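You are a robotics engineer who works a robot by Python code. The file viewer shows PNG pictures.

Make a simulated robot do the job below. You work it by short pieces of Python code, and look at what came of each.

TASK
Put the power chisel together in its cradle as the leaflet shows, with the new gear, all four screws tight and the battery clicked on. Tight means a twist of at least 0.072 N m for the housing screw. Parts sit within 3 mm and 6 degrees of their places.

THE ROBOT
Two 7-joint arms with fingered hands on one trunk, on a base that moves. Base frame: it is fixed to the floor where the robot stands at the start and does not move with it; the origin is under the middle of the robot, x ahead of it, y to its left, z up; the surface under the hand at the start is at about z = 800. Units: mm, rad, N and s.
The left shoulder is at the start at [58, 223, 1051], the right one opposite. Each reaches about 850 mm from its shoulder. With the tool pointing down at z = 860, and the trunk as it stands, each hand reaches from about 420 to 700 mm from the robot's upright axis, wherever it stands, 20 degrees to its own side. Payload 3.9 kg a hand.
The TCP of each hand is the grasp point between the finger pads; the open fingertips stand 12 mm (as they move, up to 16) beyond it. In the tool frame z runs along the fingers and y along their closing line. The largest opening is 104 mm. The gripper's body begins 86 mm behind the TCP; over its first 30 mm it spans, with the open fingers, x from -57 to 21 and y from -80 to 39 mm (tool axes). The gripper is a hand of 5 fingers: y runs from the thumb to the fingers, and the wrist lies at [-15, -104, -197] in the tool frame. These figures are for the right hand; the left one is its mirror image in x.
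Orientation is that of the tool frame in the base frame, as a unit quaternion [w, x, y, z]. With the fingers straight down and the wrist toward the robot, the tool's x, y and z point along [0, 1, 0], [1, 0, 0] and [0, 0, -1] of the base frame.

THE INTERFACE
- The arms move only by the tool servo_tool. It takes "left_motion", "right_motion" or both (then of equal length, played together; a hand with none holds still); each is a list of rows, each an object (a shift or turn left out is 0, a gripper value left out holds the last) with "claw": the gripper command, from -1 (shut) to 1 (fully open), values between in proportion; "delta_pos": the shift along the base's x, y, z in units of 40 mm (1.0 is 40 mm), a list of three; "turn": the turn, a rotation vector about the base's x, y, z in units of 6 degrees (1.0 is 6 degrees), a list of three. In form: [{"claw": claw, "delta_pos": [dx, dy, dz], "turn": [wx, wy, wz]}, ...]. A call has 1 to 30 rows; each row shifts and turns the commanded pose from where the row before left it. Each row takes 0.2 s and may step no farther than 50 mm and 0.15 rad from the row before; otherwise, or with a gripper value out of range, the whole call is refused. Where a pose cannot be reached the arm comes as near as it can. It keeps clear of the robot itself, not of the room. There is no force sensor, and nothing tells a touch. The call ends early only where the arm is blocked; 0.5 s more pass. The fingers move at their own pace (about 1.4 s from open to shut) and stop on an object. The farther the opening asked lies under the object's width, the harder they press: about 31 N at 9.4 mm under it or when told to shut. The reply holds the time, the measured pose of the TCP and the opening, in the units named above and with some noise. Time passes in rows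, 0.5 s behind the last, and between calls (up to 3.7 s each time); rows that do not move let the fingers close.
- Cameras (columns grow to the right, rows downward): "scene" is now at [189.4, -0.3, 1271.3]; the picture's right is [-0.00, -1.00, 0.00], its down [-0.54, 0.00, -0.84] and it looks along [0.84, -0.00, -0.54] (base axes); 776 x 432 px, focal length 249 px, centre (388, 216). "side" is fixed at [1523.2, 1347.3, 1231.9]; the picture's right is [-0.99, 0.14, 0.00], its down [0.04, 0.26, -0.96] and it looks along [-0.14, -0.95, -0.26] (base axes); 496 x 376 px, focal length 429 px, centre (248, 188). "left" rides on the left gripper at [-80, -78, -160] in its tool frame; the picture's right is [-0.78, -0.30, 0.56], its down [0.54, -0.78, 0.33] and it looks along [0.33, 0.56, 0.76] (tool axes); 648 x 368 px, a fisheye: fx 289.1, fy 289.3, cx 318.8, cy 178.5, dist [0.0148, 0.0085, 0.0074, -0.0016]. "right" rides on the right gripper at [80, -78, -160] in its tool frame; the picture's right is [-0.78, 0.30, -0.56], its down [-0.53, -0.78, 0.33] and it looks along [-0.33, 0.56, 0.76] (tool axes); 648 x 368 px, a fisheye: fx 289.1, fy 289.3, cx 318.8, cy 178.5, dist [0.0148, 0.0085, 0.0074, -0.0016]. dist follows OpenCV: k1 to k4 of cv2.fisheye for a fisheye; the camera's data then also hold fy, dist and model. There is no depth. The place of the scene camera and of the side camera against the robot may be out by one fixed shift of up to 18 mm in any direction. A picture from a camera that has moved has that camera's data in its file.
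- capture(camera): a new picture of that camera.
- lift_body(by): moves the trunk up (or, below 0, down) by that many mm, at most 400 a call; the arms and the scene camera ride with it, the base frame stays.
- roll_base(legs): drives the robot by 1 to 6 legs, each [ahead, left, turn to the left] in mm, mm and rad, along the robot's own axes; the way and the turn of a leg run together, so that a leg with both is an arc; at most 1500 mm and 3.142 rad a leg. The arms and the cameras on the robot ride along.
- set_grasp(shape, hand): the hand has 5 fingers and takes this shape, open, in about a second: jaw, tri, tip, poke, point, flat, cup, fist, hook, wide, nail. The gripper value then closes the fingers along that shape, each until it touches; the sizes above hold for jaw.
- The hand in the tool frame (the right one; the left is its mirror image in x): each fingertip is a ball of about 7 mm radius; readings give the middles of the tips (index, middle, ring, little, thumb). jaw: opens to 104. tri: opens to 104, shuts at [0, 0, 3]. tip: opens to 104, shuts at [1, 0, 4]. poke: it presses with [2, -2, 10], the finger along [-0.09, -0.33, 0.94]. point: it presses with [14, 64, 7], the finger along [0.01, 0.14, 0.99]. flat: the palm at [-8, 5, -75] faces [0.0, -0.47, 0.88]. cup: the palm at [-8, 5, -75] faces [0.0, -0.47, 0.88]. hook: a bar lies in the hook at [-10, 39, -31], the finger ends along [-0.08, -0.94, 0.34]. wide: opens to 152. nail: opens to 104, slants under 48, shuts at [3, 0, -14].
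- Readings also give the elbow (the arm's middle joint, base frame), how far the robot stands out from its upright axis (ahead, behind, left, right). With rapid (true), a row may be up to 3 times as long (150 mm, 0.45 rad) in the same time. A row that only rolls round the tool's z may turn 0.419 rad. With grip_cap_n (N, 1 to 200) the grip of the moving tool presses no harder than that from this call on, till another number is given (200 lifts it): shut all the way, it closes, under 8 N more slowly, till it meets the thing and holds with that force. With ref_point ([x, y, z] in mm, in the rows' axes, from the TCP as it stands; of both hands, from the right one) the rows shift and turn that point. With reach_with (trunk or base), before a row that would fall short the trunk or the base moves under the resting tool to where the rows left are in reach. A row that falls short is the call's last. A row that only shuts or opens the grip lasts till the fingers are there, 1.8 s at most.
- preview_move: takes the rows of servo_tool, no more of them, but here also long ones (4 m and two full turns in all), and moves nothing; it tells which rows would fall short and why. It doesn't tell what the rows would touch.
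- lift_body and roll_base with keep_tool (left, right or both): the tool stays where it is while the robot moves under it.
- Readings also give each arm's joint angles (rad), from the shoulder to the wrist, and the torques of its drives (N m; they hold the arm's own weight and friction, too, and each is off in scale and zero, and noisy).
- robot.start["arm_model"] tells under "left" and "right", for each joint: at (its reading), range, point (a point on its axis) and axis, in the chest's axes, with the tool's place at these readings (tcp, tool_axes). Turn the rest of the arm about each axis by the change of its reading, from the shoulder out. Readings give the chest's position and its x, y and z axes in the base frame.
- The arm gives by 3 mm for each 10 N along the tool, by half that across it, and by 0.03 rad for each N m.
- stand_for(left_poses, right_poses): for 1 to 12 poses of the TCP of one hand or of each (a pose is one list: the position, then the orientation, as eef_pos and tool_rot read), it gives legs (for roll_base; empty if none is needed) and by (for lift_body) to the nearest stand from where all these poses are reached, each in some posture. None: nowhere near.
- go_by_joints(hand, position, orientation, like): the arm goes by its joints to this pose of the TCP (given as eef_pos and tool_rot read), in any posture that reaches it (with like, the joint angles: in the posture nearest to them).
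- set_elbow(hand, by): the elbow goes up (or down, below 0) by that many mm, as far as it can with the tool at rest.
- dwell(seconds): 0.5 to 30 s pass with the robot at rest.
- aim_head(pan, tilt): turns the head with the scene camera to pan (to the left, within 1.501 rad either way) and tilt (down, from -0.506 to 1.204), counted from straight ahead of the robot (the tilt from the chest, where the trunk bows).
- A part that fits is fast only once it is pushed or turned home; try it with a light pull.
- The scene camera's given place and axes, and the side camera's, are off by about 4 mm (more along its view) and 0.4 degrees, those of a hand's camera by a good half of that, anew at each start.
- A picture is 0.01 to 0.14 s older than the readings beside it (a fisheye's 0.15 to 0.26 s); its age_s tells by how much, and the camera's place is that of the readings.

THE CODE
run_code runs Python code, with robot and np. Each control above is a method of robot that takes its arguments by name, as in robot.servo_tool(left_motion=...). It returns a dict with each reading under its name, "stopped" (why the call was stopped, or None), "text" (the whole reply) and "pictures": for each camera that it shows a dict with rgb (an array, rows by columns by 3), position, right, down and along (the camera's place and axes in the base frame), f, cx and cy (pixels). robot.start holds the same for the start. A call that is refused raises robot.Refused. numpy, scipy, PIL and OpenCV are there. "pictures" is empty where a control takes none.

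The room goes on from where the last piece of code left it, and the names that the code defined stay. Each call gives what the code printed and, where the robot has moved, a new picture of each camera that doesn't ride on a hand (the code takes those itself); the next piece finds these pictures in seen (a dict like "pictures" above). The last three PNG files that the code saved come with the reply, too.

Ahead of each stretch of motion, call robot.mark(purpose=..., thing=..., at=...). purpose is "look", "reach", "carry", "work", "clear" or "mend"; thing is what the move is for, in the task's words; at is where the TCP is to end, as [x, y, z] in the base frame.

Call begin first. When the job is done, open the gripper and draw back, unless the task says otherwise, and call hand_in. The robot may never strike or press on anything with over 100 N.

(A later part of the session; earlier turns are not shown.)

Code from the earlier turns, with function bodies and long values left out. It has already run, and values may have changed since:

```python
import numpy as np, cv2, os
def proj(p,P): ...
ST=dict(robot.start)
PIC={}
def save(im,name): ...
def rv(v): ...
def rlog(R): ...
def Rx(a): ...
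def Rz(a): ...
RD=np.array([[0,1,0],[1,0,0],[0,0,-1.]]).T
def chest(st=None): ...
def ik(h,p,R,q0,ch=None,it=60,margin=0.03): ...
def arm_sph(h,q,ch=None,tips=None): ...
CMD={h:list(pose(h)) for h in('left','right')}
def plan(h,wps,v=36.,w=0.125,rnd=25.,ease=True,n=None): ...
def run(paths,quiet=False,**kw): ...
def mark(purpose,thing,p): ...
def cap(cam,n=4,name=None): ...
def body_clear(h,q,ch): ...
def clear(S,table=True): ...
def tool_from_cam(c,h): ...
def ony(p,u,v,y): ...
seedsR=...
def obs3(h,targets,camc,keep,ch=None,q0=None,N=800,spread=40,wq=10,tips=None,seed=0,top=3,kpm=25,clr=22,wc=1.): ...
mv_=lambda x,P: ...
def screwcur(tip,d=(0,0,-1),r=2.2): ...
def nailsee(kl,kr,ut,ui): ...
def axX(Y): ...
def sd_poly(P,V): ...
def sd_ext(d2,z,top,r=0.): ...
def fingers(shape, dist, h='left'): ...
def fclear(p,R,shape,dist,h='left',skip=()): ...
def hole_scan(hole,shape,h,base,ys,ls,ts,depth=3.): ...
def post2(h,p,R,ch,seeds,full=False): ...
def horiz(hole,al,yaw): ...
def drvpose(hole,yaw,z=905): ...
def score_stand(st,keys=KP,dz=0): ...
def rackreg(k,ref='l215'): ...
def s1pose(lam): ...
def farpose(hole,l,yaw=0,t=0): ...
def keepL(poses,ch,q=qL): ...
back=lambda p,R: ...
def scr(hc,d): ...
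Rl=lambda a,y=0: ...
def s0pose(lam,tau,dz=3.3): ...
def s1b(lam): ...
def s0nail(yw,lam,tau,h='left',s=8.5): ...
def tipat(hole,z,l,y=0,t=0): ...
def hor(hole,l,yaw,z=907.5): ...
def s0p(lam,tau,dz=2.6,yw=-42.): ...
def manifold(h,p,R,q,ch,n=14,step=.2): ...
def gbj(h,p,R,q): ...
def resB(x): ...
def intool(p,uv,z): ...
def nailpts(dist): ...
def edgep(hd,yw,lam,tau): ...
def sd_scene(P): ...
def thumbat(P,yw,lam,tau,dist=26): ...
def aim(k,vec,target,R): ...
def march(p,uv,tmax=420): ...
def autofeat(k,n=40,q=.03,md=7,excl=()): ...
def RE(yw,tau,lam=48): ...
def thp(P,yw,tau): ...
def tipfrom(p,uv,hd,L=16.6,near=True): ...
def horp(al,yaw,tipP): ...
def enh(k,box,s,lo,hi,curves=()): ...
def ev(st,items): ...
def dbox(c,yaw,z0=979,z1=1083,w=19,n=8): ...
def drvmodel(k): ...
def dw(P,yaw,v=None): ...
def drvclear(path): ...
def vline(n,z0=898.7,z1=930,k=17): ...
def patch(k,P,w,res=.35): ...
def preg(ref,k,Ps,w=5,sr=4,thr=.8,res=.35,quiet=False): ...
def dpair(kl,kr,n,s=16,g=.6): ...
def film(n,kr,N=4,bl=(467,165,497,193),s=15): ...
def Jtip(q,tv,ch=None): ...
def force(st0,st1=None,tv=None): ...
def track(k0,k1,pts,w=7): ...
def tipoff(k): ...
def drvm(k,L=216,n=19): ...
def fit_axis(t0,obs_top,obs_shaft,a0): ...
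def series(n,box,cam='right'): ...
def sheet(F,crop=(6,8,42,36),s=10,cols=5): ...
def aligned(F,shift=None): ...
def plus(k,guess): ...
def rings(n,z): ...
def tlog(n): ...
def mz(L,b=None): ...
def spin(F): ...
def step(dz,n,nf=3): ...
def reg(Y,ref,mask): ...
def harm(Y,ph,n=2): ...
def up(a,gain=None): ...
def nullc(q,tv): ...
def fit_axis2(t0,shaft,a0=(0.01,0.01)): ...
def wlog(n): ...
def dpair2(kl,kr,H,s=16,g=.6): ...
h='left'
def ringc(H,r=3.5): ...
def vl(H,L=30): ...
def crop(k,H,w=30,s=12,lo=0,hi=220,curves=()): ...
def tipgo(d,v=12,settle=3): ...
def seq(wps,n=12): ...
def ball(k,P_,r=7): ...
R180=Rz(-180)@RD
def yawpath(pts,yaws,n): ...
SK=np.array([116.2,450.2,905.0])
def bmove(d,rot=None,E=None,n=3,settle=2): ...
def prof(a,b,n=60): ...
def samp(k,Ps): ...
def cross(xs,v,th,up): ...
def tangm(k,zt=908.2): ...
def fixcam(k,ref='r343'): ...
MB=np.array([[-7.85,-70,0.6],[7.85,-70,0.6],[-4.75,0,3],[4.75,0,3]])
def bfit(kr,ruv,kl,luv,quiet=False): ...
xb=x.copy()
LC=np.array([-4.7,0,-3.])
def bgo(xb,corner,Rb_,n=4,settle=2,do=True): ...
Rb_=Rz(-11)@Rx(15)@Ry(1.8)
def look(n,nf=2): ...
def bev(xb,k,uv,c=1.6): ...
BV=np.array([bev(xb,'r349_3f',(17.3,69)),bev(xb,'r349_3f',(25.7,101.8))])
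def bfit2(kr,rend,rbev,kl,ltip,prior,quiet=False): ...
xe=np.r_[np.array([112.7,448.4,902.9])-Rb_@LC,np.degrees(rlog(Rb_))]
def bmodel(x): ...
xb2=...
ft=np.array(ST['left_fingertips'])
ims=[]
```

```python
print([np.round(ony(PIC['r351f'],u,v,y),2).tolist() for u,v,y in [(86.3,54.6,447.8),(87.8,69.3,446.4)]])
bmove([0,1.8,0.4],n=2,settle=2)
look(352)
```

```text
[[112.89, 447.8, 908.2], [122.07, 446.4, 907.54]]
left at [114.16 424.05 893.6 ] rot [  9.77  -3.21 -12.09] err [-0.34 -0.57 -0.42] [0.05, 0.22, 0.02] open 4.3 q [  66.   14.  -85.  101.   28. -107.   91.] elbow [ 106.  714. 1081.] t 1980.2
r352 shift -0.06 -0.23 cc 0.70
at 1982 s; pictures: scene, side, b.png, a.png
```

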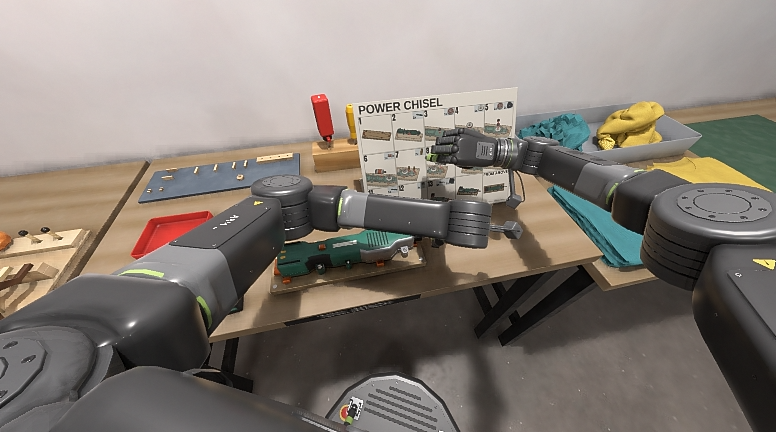

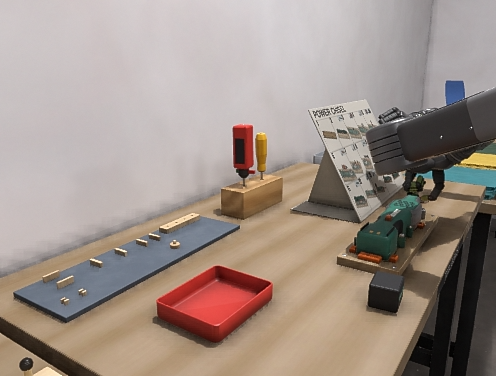

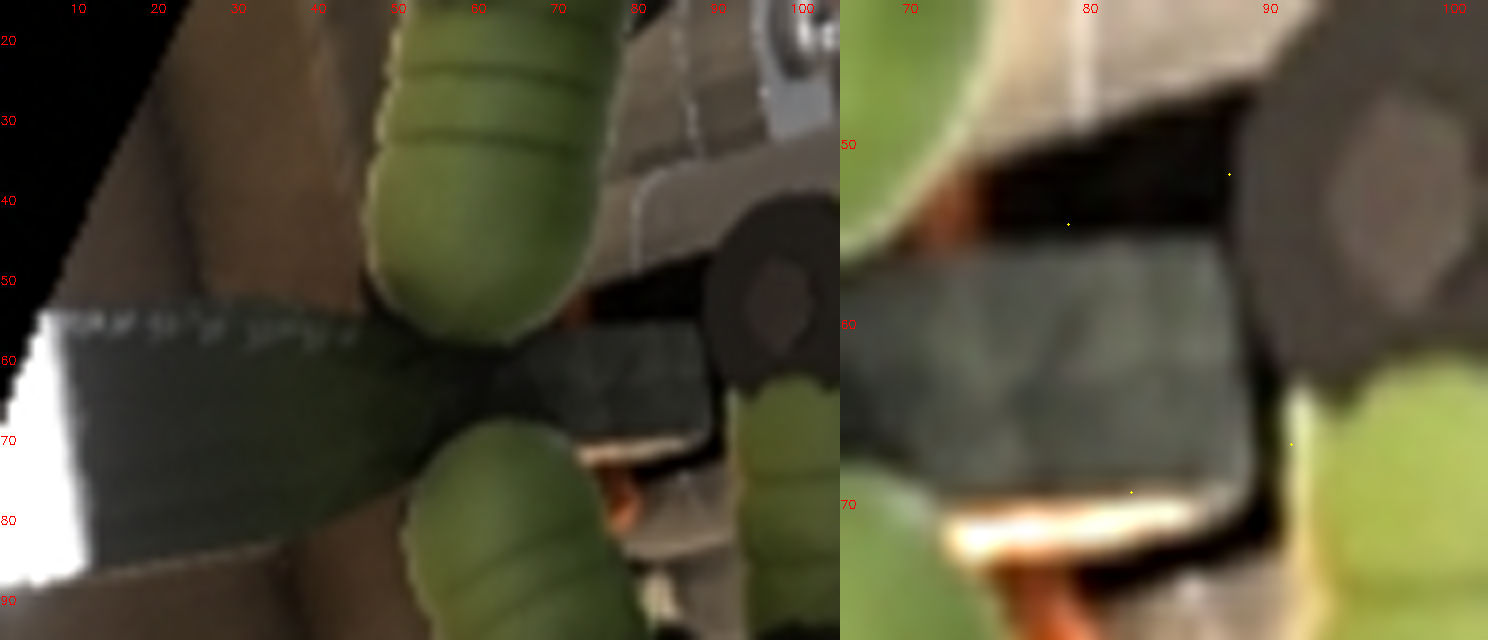

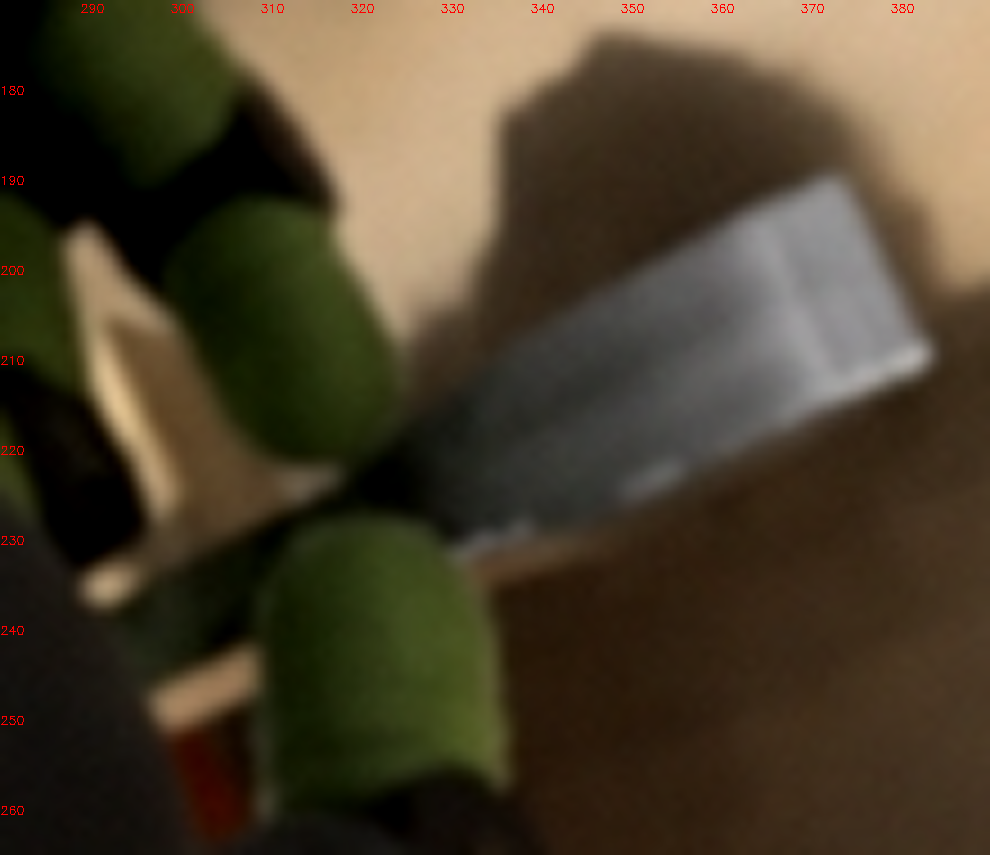

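```python
bmove([-1.6,0.6,-0.1],n=2,settle=2)
look(353)
```

```text
left at [112.02 425.22 894.2 ] rot [  9.77  -3.21 -12.09] err [-0.87 -0.    0.28] [0.05, 0.22, 0.02] open 5.2 q [  66.   14.  -85.  101.   28. -107.   91.] elbow [ 102.  714. 1081.] t 1985.2
r353 shift -0.09 -0.08 cc 0.65
at 1987 s; pictures: scene, side, b.png, a.png
```

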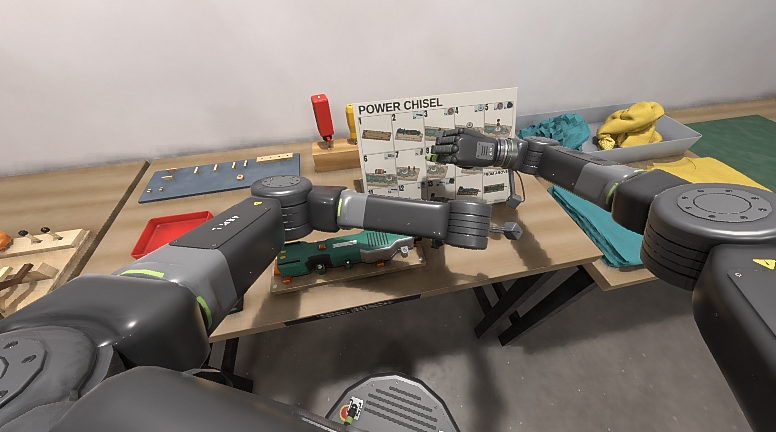

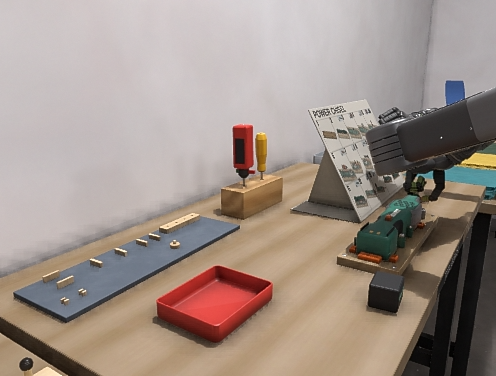

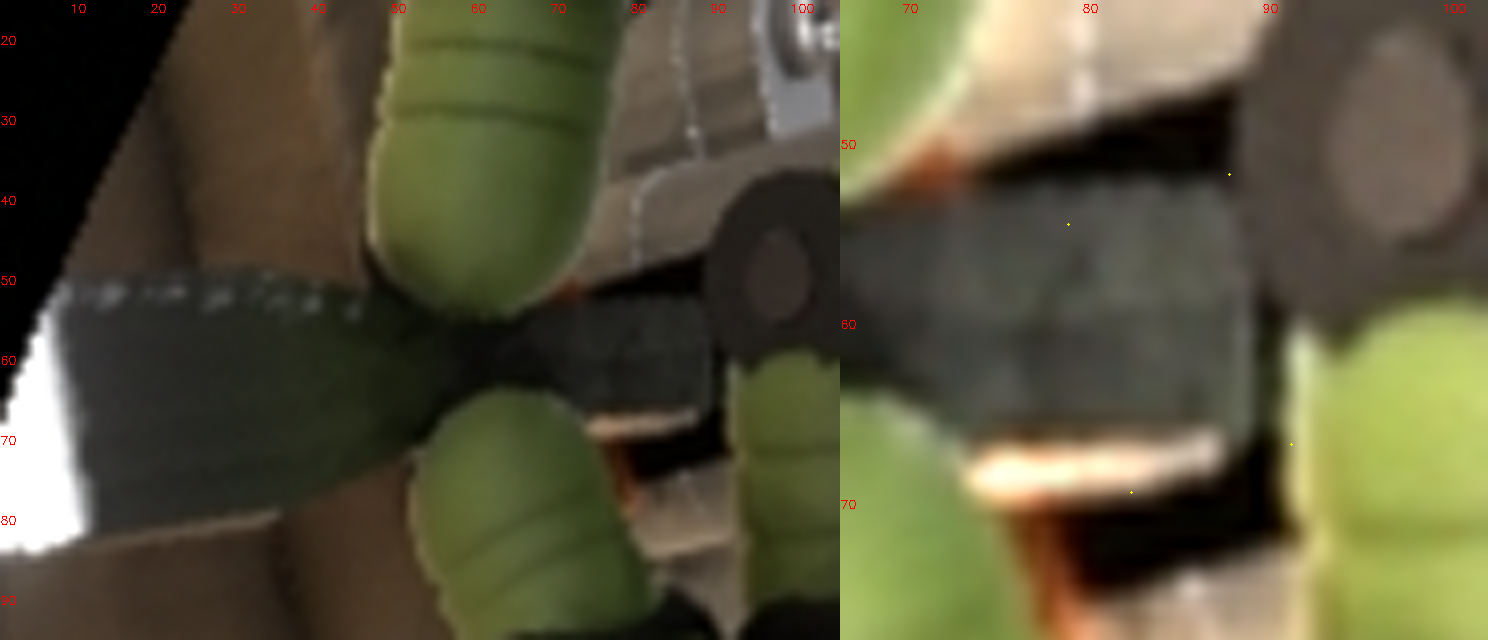

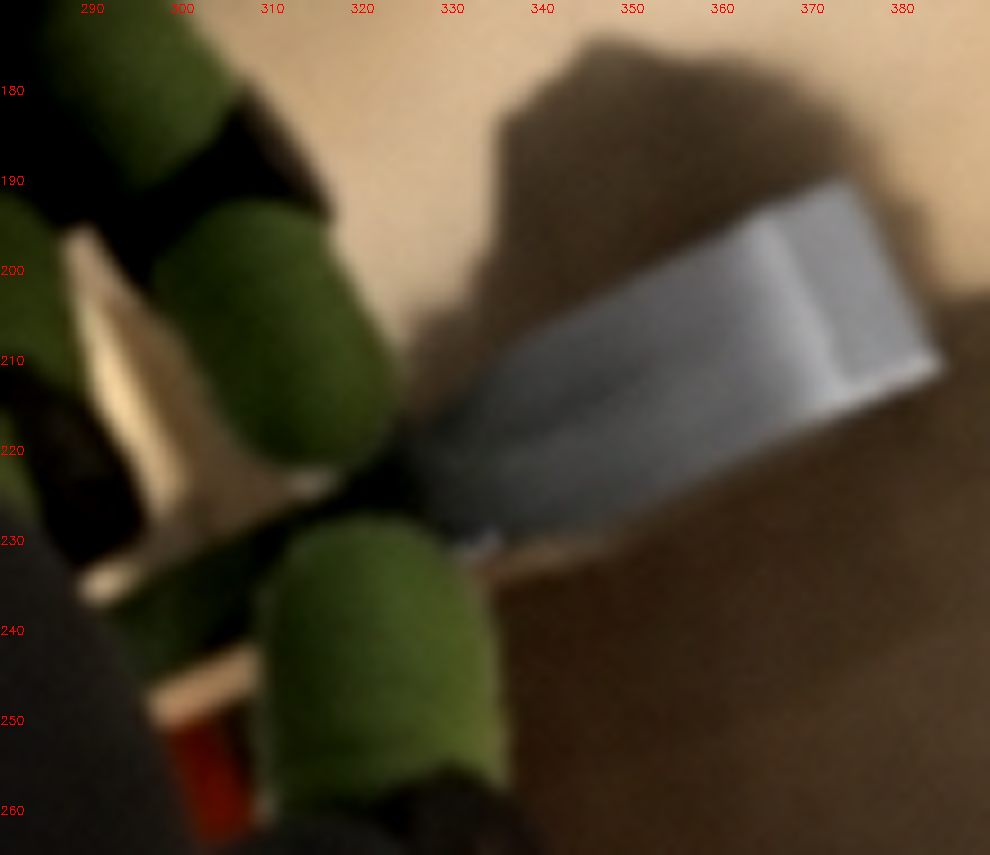

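```python
EM=np.array([115.5,450.2,903.5])
bmove([0.1,0.7,-0.6],n=1,settle=0)
bmove([0.2,1.6,0.0],[-3,0,2.5],E=EM,n=3,settle=2)
look(354)
```

```text
left at [112.12 425.71 894.1 ] rot [  9.77  -3.21 -12.09] err [-0.88 -0.21  0.78] [0.05, 0.22, 0.02] open 5.2 q [  66.   14.  -85.  101.   28. -107.   91.] elbow [ 103.  712. 1079.] t 1989.5
left at [115.05 427.55 894.7 ] rot [ 7.   -3.49 -9.24] err [0.78 0.61 0.09] [0.17, 0.02, 0.27] open 5.2 q [  65.   15.  -84.  102.   27. -108.   94.] elbow [ 101.  721. 1076.] t 1990.9
r354 shift 0.04 -0.17 cc 0.70
at 1993 s; pictures: scene, side, b.png, a.png
```

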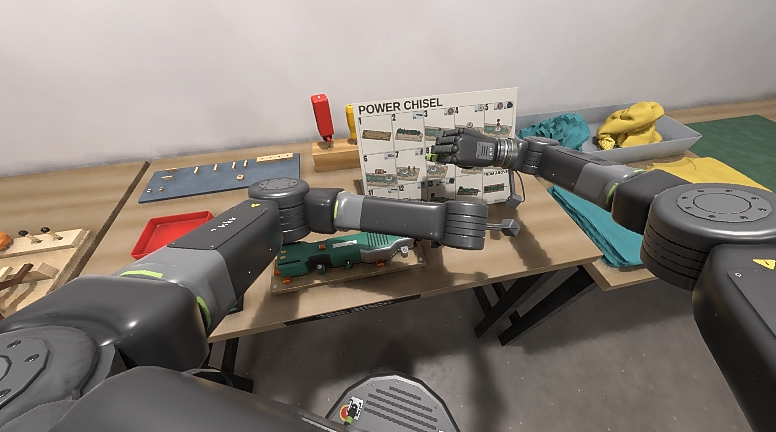

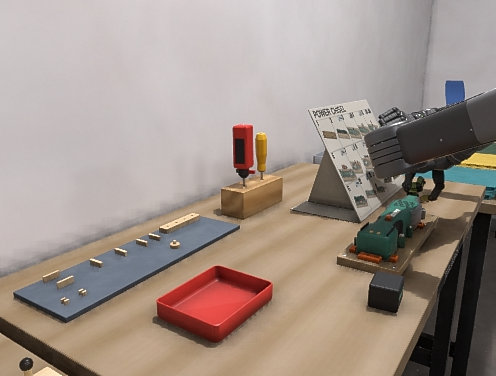

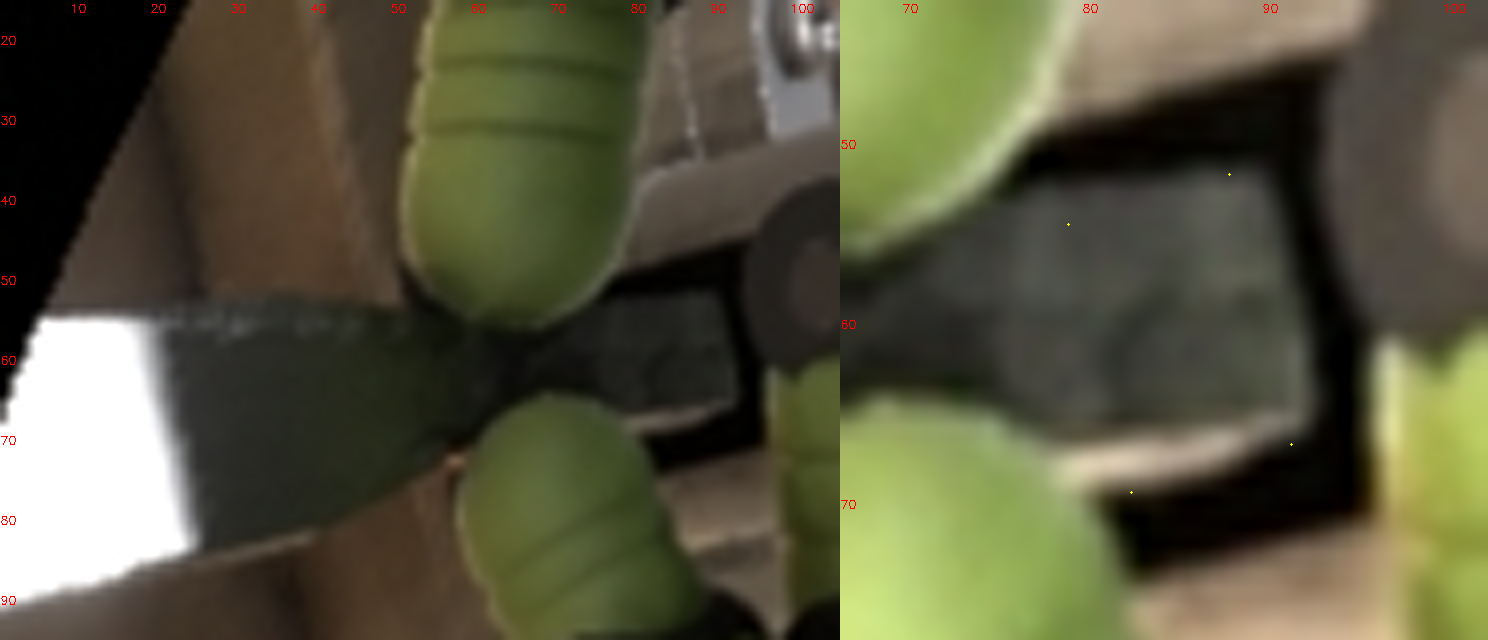

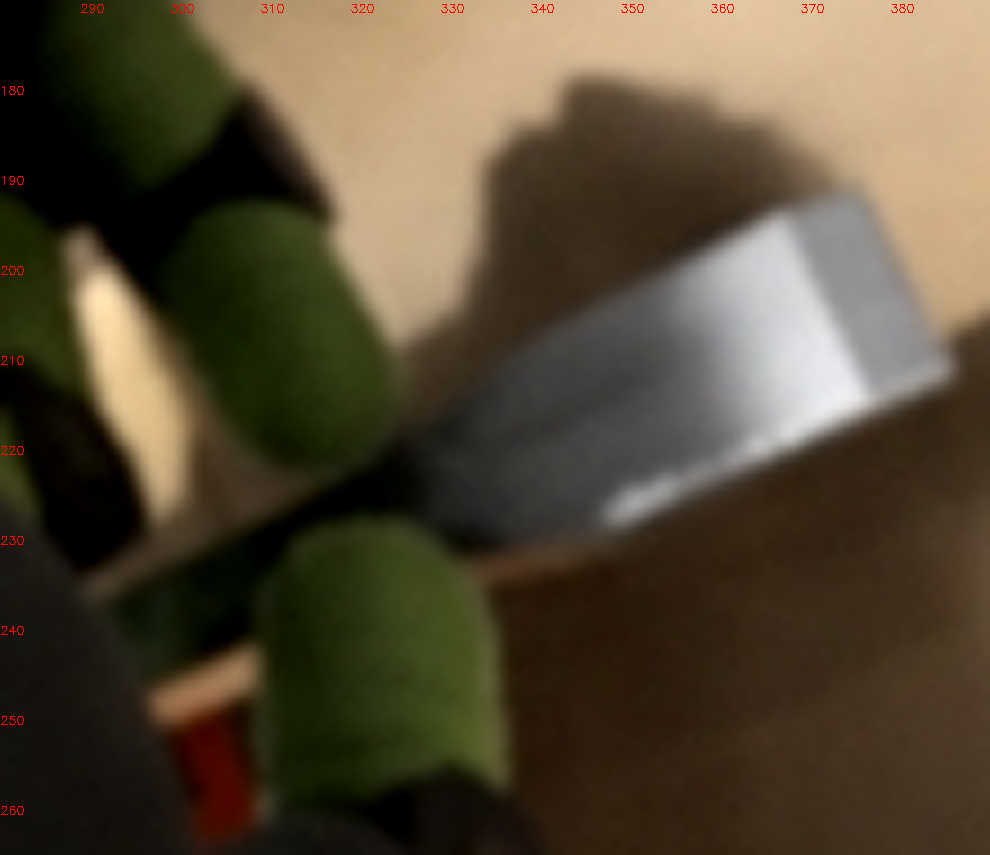

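```python
bmove([0.0,-0.6,-0.3],n=1,settle=0)
bmove([0.0,0,-1.6],n=2,settle=2)
look(355)
```

```text
left at [115.02 427.12 894.4 ] rot [ 7.04 -3.38 -9.27] err [0.76 0.78 0.09] [0.22, 0.12, 0.24] open 5.2 q [  65.   15.  -84.  102.   27. -108.   94.] elbow [ 101.  721. 1076.] t 1995.2
left at [113.88 426.9  893.2 ] rot [ 7.04 -3.38 -9.27] err [-0.39  0.56  0.49] [0.22, 0.12, 0.24] open 5.2 q [  65.   15.  -84.  102.   26. -108.   94.] elbow [ 102.  721. 1076.] t 1996.4
r355 shift -0.05 -0.16 cc 0.67
at 1998 s; pictures: scene, side, b.png, a.png
```

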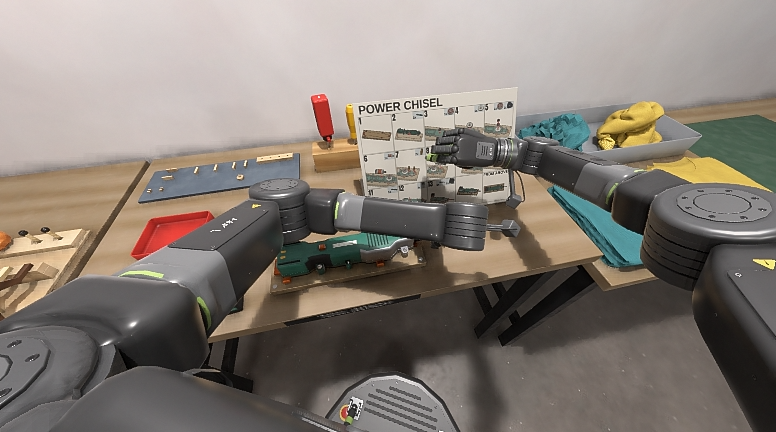

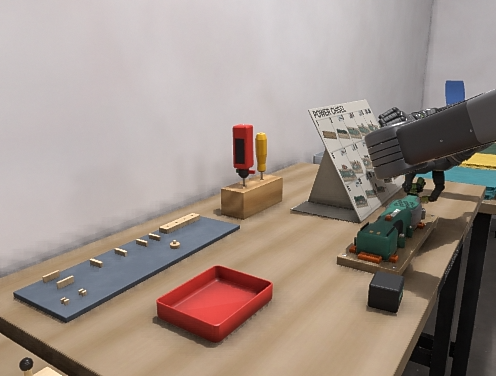

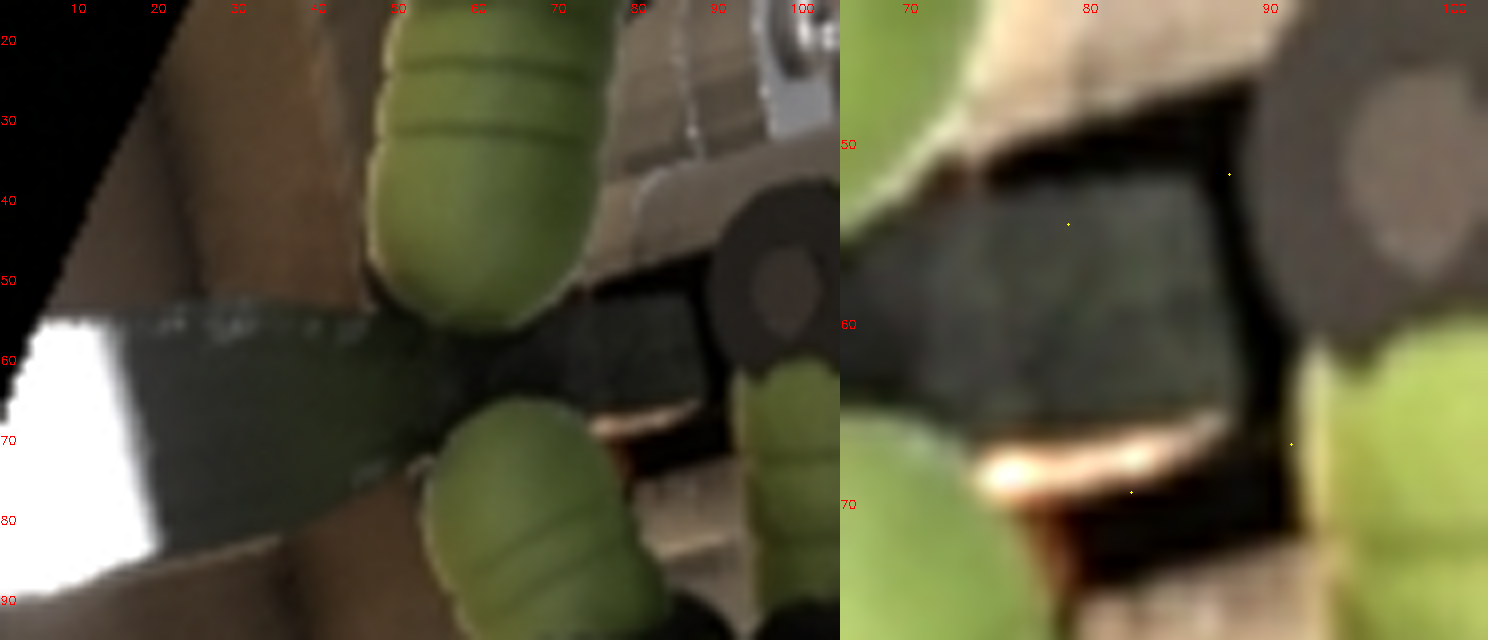

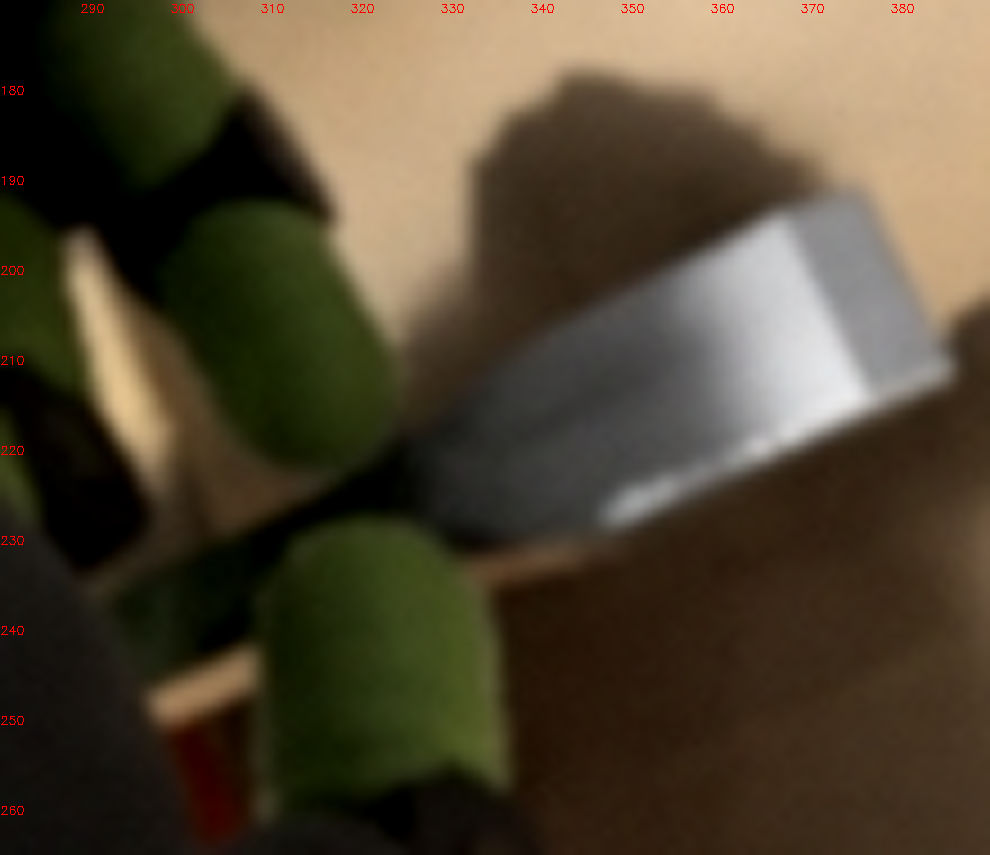

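```python
bmove([0.35,2.2,0.15],[-2.5,0,2.5],E=EM,n=3,settle=2)
look(356)
```

```text
left at [114.03 428.52 892.8 ] rot [ 4.72 -3.22 -6.63] err [-1.64  0.46 -1.11] [0.33, 0.33, 0.3] open 3.7 q [  65.   16.  -84.  103.   26. -108.   98.] elbow [ 103.  726. 1073.] t 2001.9
r356 shift -0.01 -0.18 cc 0.70
at 2004 s; pictures: scene, side, b.png, a.png
```

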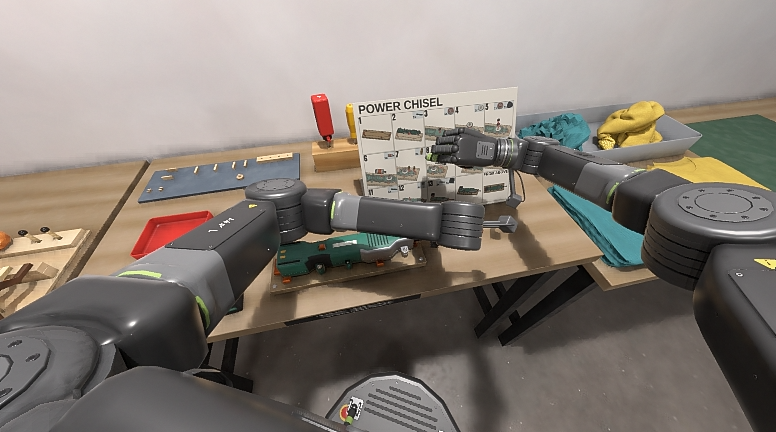

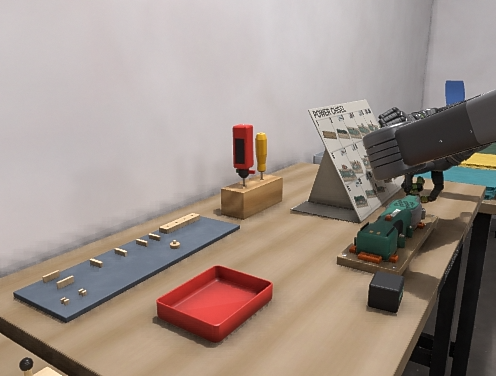

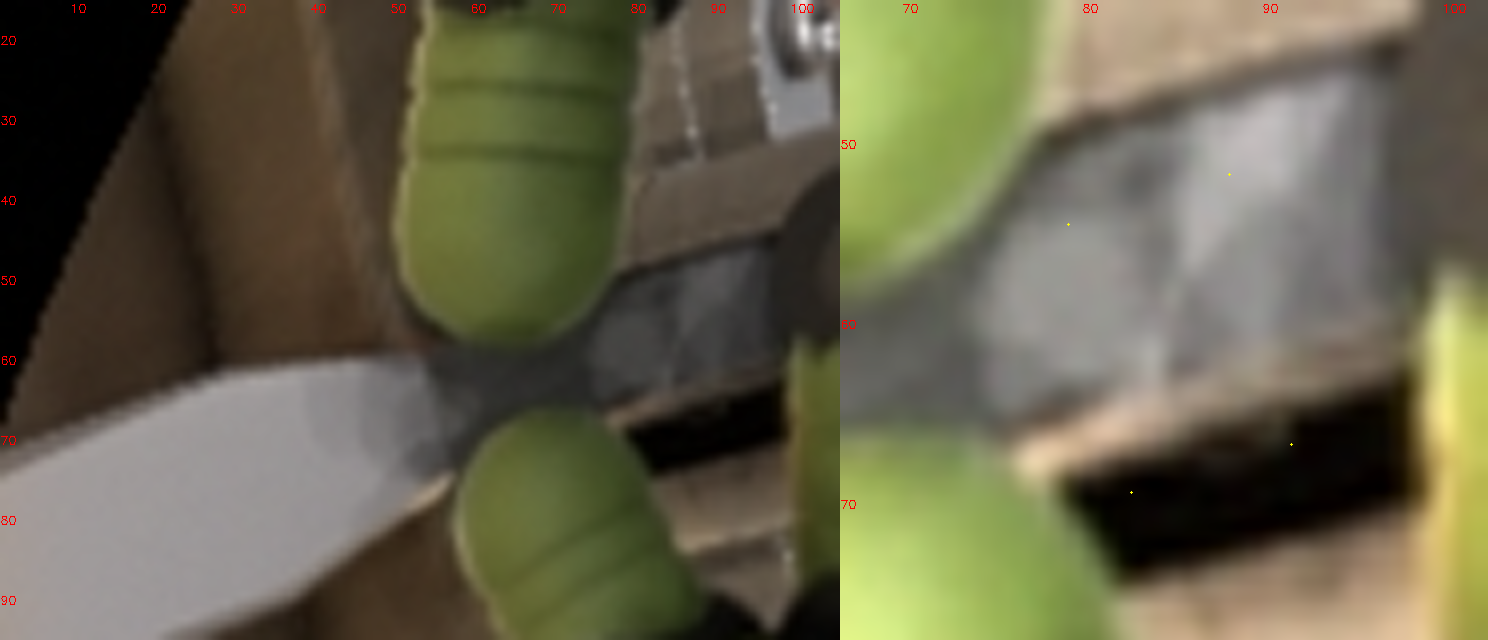

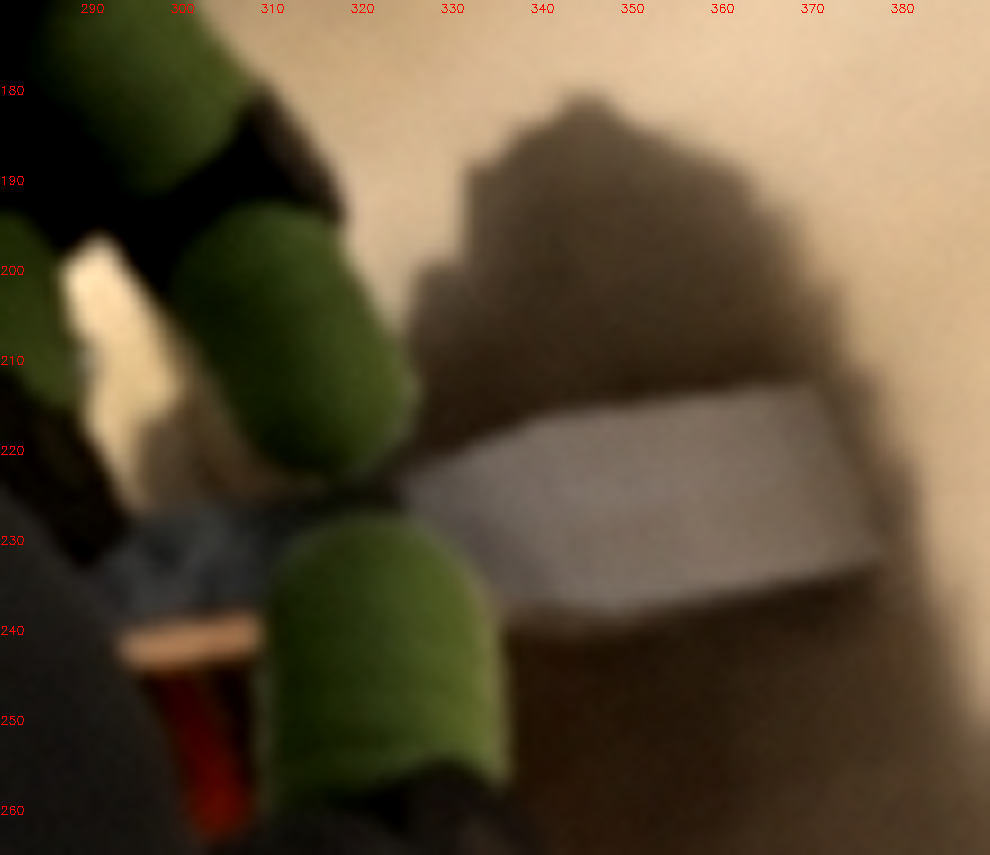

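```python
p0,R0=CMD[h][0].copy(),CMD[h][1].copy()
mark('mend','chisel blade: lay it flat on the table again',[105,388,856])
pth=plan(h,[(p0+[0,-10,4],R0,None,6),(np.array([105,378,900.]),Rz(-2)@RD,None,8)],v=8,rnd=6)
run({h:pth+[pth[-1]]})
cap('right',1,'r357'); cap('left',1,'l379')
save(enh('l379',(280,170,390,275),8,10,200),'a.png')
save(enh('r357',(0,0,200,160),5,0,200),'b.png')
```

```text
left at [104.19 376.77 898.5 ] rot [ 0.15  0.06 -1.85] err [-0.81 -1.23 -1.5 ] [0.15, 0.06, 0.15] open 2.7 q [  64.    8.  -80.   94.   27. -107.  101.] elbow [  85.  688. 1066.] t 2006.6
at 2008 s; pictures: scene, side, a.png, b.png
```

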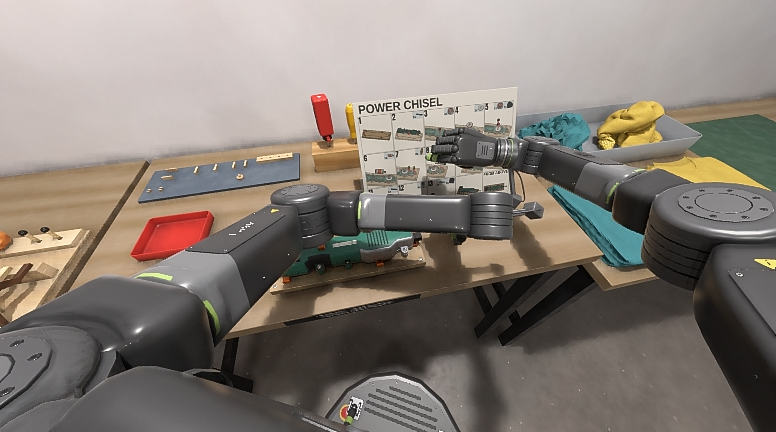

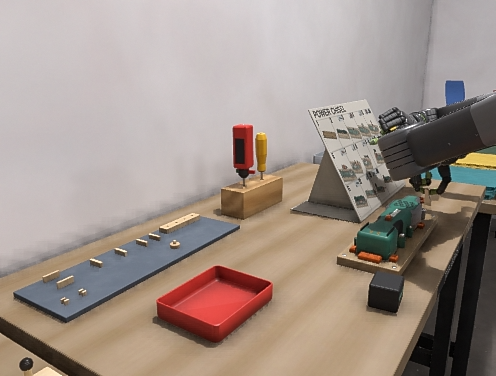

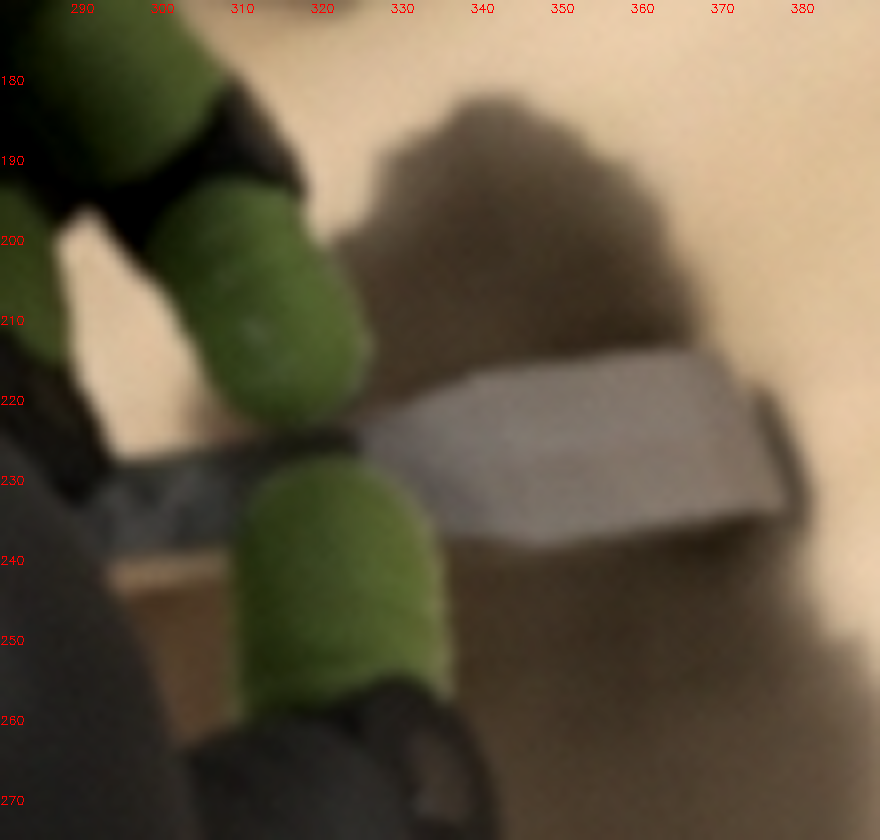

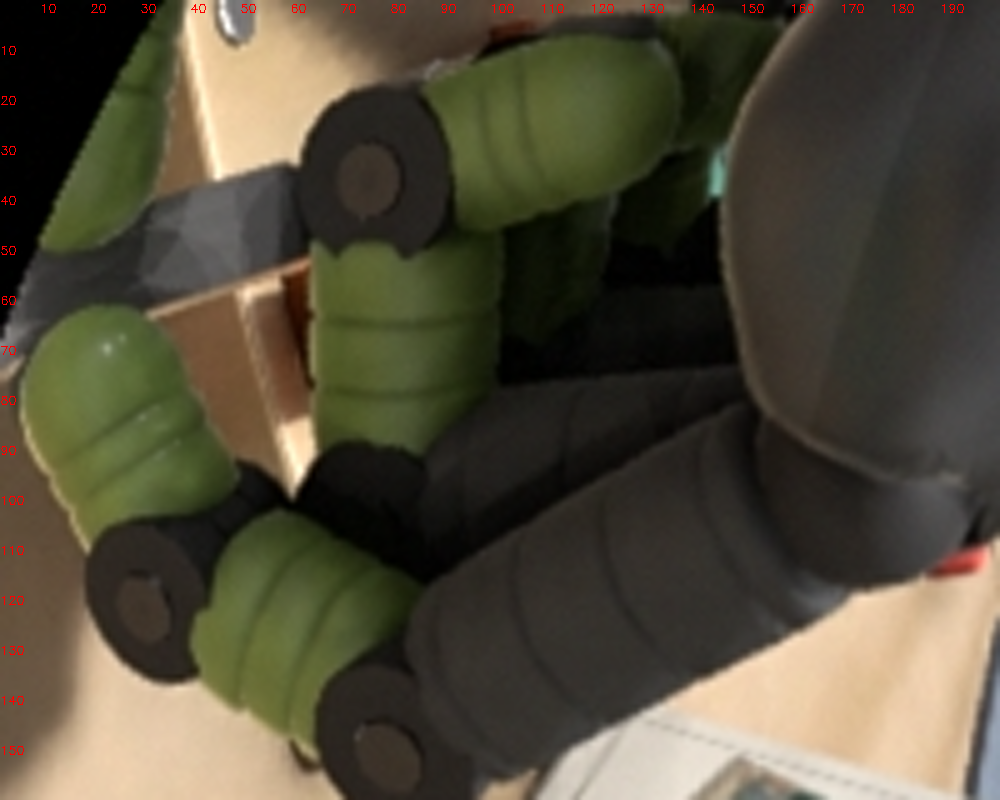

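```python
p0,R0=CMD[h][0].copy(),CMD[h][1].copy()
zf=855.0
rows=[(p0+[0,0,-6],R0,-1),(p0+[0,0,-13],R0,-1)]
for th in (38,29,20,12,5,0):
    rows.append((np.array([p0[0],p0[1]+40*(np.cos(np.radians(th))-0.72),zf+40*np.sin(np.radians(th))]),R0,-1))
base=dict(ST)
run({h:rows+[rows[-1]]})
print(force(base,tv=np.array([-2.5,0,-5.]))[0])
cap('left',1,'l380')
save(enh('l380',(280,170,390,275),8,10,200),'a.png')
```

```text
left at [105.37 388.88 856.4 ] rot [ 0.01 -0.26 -1.74] err [ 0.37 -0.32  1.4 ] [0.01, -0.26, 0.26] open 0.7 q [  61.   10.  -83.   93.   24. -103.  103.] elbow [  81.  699. 1052.] t 2012.0
[0.9 0.5 6.3]
at 2013 s; pictures: scene, side, a.png
```

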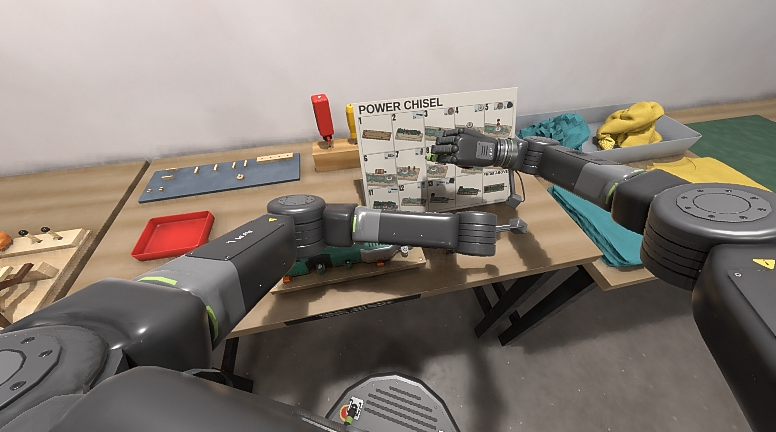

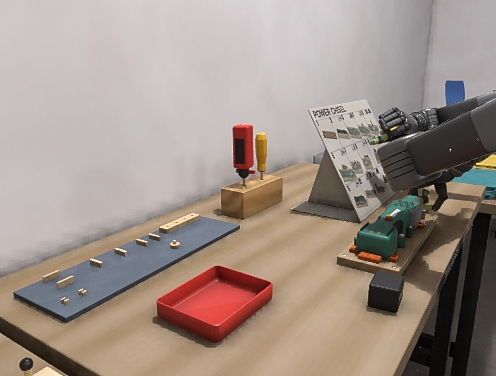

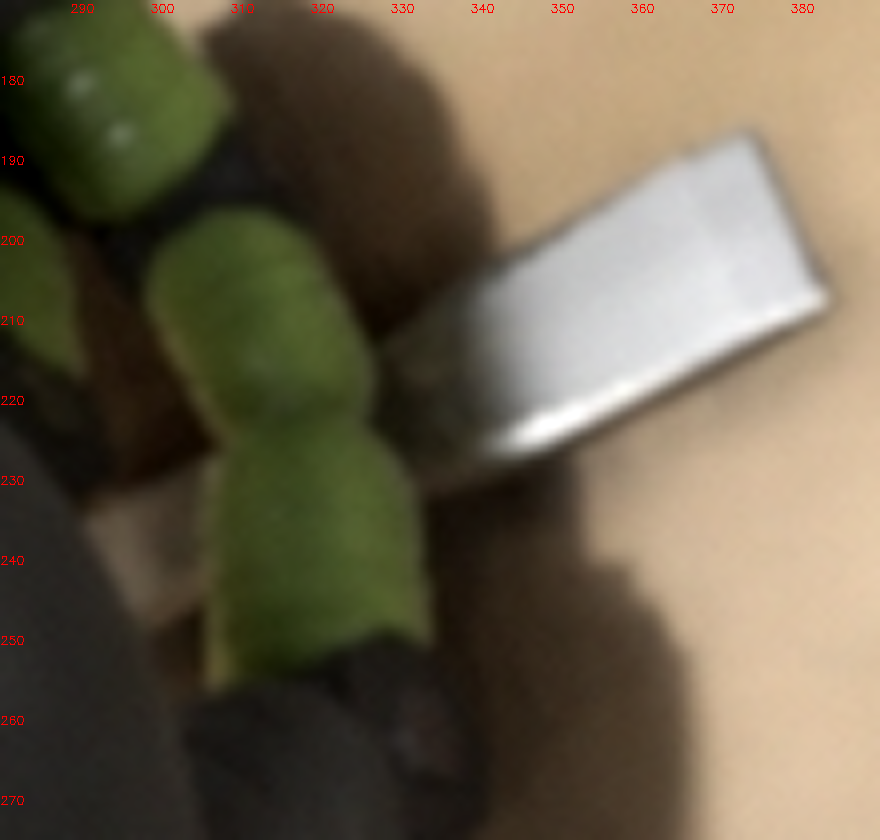

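```python
sR=post2('right',np.array([116,415,899.]),RD,chest(),list(seedsR)+[np.array(ST['right_joint angles'])],full=True); print(sR[0],np.degrees(sR[1]).round())
# follow the right arm from where it is to the pick
pR0,RR0=CMD['right'][0].copy(),CMD['right'][1].copy()
qq=np.array(ST['right_joint angles']); keepR=[]
wpR=[(pR0,RR0),(np.array([170,385,1000.]),rv(rlog(RR0@RD.T)*0.5)@RD),(np.array([105,385,930.]),RD),(np.array([105,385,856.]),RD),(np.array([116,410,905.]),RD),(np.array([116,435,899.]),RD),(np.array([110,420,890.]),Rz(-12)@Rx(14)@RD),(np.array([122,420,890.]),Rz(12)@Rx(14)@RD)]
for i,(p_,R_,c_) in enumerate(seq(wpR,6)):
    qq,e1,e2=ik('right',p_,R_,qq)
    if i%6==5: print(np.round(p_),np.degrees(qq).round(),round(e1,1),round(body_clear('right',qq,chest())),clear(arm_sph('right',qq))['leaf'])
    if i>=9 and i%3==2: keepR.append(arm_sph('right',qq))
keepR=np.vstack(keepR)
ql=np.array(ST['left_joint angles'])
tg=np.array([SK,SK+[0,-25,0]])
for cc,sd in (([-10,460,925],1),([-30,490,935],2)):
    r_=obs3('left',tg,np.array(cc,float),keepR,q0=ql,N=700,spread=45,wq=5,kpm=30,clr=25,seed=sd,top=3,wc=2)
```

```text
41.68534582234941 [ 63.  22. -77. 102.  37. -72.  50.]
[ 170.  385. 1000.] [  91.   35. -109.   98. -138.    2. -150.] 0.0 258 (75.0, 16)
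[105. 385. 930.] [  82.   28.  -95.  106. -132.   62. -120.] 0.0 230 (94.0, 1)
[105. 385. 856.] [  74.   26.  -98.  101. -141.   56. -118.] 0.0 226 (70.0, 2)
[116. 410. 905.] [  79.   23.  -96.  103. -136.   62. -118.] 0.0 228 (71.0, 2)
[116. 435. 899.] [  78.   20.  -96.  102. -138.   64. -115.] 0.0 222 (68.0, 2)
[110. 420. 890.] [  71.   27.  -91.  105. -141.   59. -103.] 0.0 219 (71.0, 2)
[122. 420. 890.] [  77.   27.  -96.   94. -114.   41. -141.] 0.0 239 (59.0, 2)
126 p [205. 496. 965.] cam [ 12. 492. 952.] rot [ 10. -60. -33.] q [  79.   33. -124.  118.  -29. -100.   95.] uv [[501.0, 211.0], [523.0, 160.0]] d [121. 132.] occ [53. 53.] keep 30 clr 27.0 body 152
301 p [ 24. 553. 886.] cam [ -86.  460. 1015.] rot [ 9. -9. -5.] q [  88.   13. -122.  130.   47. -111.  144.] uv [[361.0, 47.0], [383.0, 24.0]] d [230. 233.] occ [53. 53.] keep 32 clr 25.0 body 70
464 p [ 84. 505. 811.] cam [-36. 453. 953.] rot [ -1. -10. -14.] q [ 55.  30. -97. 117.   6. -97. 106.] uv [[268.0, 57.0], [301.0, 24.0]] d [159. 162.] occ [30. 51.] keep 36 clr -13.0 body 128
96 p [181. 506. 959.] cam [-12. 517. 956.] rot [  7. -58. -38.] q [  78.   36. -125.  123.  -32.  -97.   95.] uv [[477.0, 188.0], [494.0, 150.0]] d [153. 165.] occ [53. 53.] keep 30 clr 25.0 body 127
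97 p [177. 501. 963.] cam [-16. 517. 959.] rot [ -1. -60. -35.] q [  76.   37. -124.  122.  -38.  -97.  101.] uv [[477.0, 220.0], [498.0, 185.0]] d [157. 169.] occ [53. 53.] keep 30 clr 25.0 body 125
104 p [160. 537. 979.] cam [-25. 496. 941.] rot [  2. -73. -15.] q [  54.   34. -107.  117.  -60. -113.   90.] uv [[524.0, 232.0], [556.0, 198.0]] d [153. 162.] occ [53. 53.] keep 30 clr 25.0 body 100
at 2013 s; pictures: none, as the robot has not moved
```

```python
for cc,sd in (([-60,430,930],3),([-30,440,915],4)):
    r_=obs3('left',tg,np.array(cc,float),keepR,q0=ql,N=700,spread=45,wq=2,kpm=25,clr=22,seed=sd,top=2,wc=4)
print('right as side observer, left at -180')
qq=np.radians([73,1,-70,43,98,-103,-109]); keepL=[]
for p_,R_ in [([105,385,930],R180),([105,385,856],R180),([116,410,905],R180),([116,435,899],R180),([110,420,890],Rz(-12)@Rx(14)@R180),([122,420,890],Rz(12)@Rx(14)@R180)]:
    qq,e1,e2=ik('left',np.array(p_,float),R_,qq); print(np.degrees(qq).round(),round(e1,1)); keepL.append(arm_sph('left',qq))
keepL=np.vstack(keepL)
for cc,sd in (([-30,400,925],3),([-50,430,930],4)):
    r_=obs3('right',tg,np.array(cc,float),keepL,q0=np.array(ST['right_joint angles']),N=700,spread=60,wq=2,kpm=25,clr=22,seed=sd,top=2,wc=4)
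```

```text
204 p [ 62. 573. 934.] cam [-82. 444. 945.] rot [ 35. -38.  -3.] q [ 104.  -21. -144.  117.   78. -113.  152.] uv [[436.0, 58.0], [450.0, 24.0]] d [202. 203.] occ [53. 53.] keep 24 clr 22.0 body 65
298 p [ 41. 474. 737.] cam [-63. 456. 899.] rot [-47. -23.  49.] q [  18.    8.  -79.   88.  -37. -105.  170.] uv [[518.0, -8.0], [557.0, 18.0]] d [180. 182.] occ [53. 53.] keep 104 clr 22.0 body 16
275 p [176. 504. 963.] cam [-14. 476. 942.] rot [  9. -63. -24.] q [  69.   30. -117.  117.  -37. -112.   91.] uv [[472.0, 225.0], [501.0, 182.0]] d [138. 145.] occ [53. 53.] keep 25 clr 21.0 body 125
467 p [100. 505. 817.] cam [-48. 440. 924.] rot [  9. -20. -18.] q [  59.   24. -105.  113.    1. -105.  102.] uv [[253.0, 80.0], [279.0, 43.0]] d [165. 166.] occ [17. 38.] keep 25 clr -13.0 body 124
right as side observer, left at -180
[  73.    3.  -69.   48.   99. -104. -104.] 0.0
[  69.   -0.  -72.   39.   96.  -99. -113.] 0.0
[  71.    7.  -69.   51.   99. -103. -106.] 0.0
[  69.   12.  -69.   58.   99. -102. -104.] 0.0
[  75.   -7.  -80.   30.   96. -113. -118.] 0.0
[  73.    1.  -74.   36.  100. -105.  -98.] 0.0
168 p [127. 285. 927.] cam [-40. 384. 932.] rot [ 11. -70. -16.] q [   4.    9.  -19.   95. -162.  -11. -170.] uv [[34.0, 203.0], [77.0, 216.0]] d [172. 164.] occ [52. 52.] keep 25 clr 22.0 body 43
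179 p [111. 282. 949.] cam [-48. 393. 926.] rot [ 12. -81. -19.] q [   1.    6.  -18.   93. -162.  -25. -170.] uv [[22.0, 255.0], [67.0, 266.0]] d [175. 169.] occ [52. 52.] keep 25 clr 22.0 body 25
323 p [ 50. 538. 928.] cam [-97. 412. 944.] rot [ 19. -53.  68.] q [  75.   29. -115.   97. -145.  -33. -164.] uv [[393.0, 363.0], [414.0, 390.0]] d [220. 217.] occ [10.  6.] keep 25 clr 22.0 body 176
342 p [ 64. 499. 961.] cam [-104.  406.  932.] rot [  3. -68.  61.] q [  54.   39.  -88.  104. -162.  -25. -170.] uv [[296.0, 346.0], [314.0, 374.0]] d [226. 223.] occ [29. 29.] keep 25 clr 22.0 body 171
at 2013 s; pictures: none, as the robot has not moved
```

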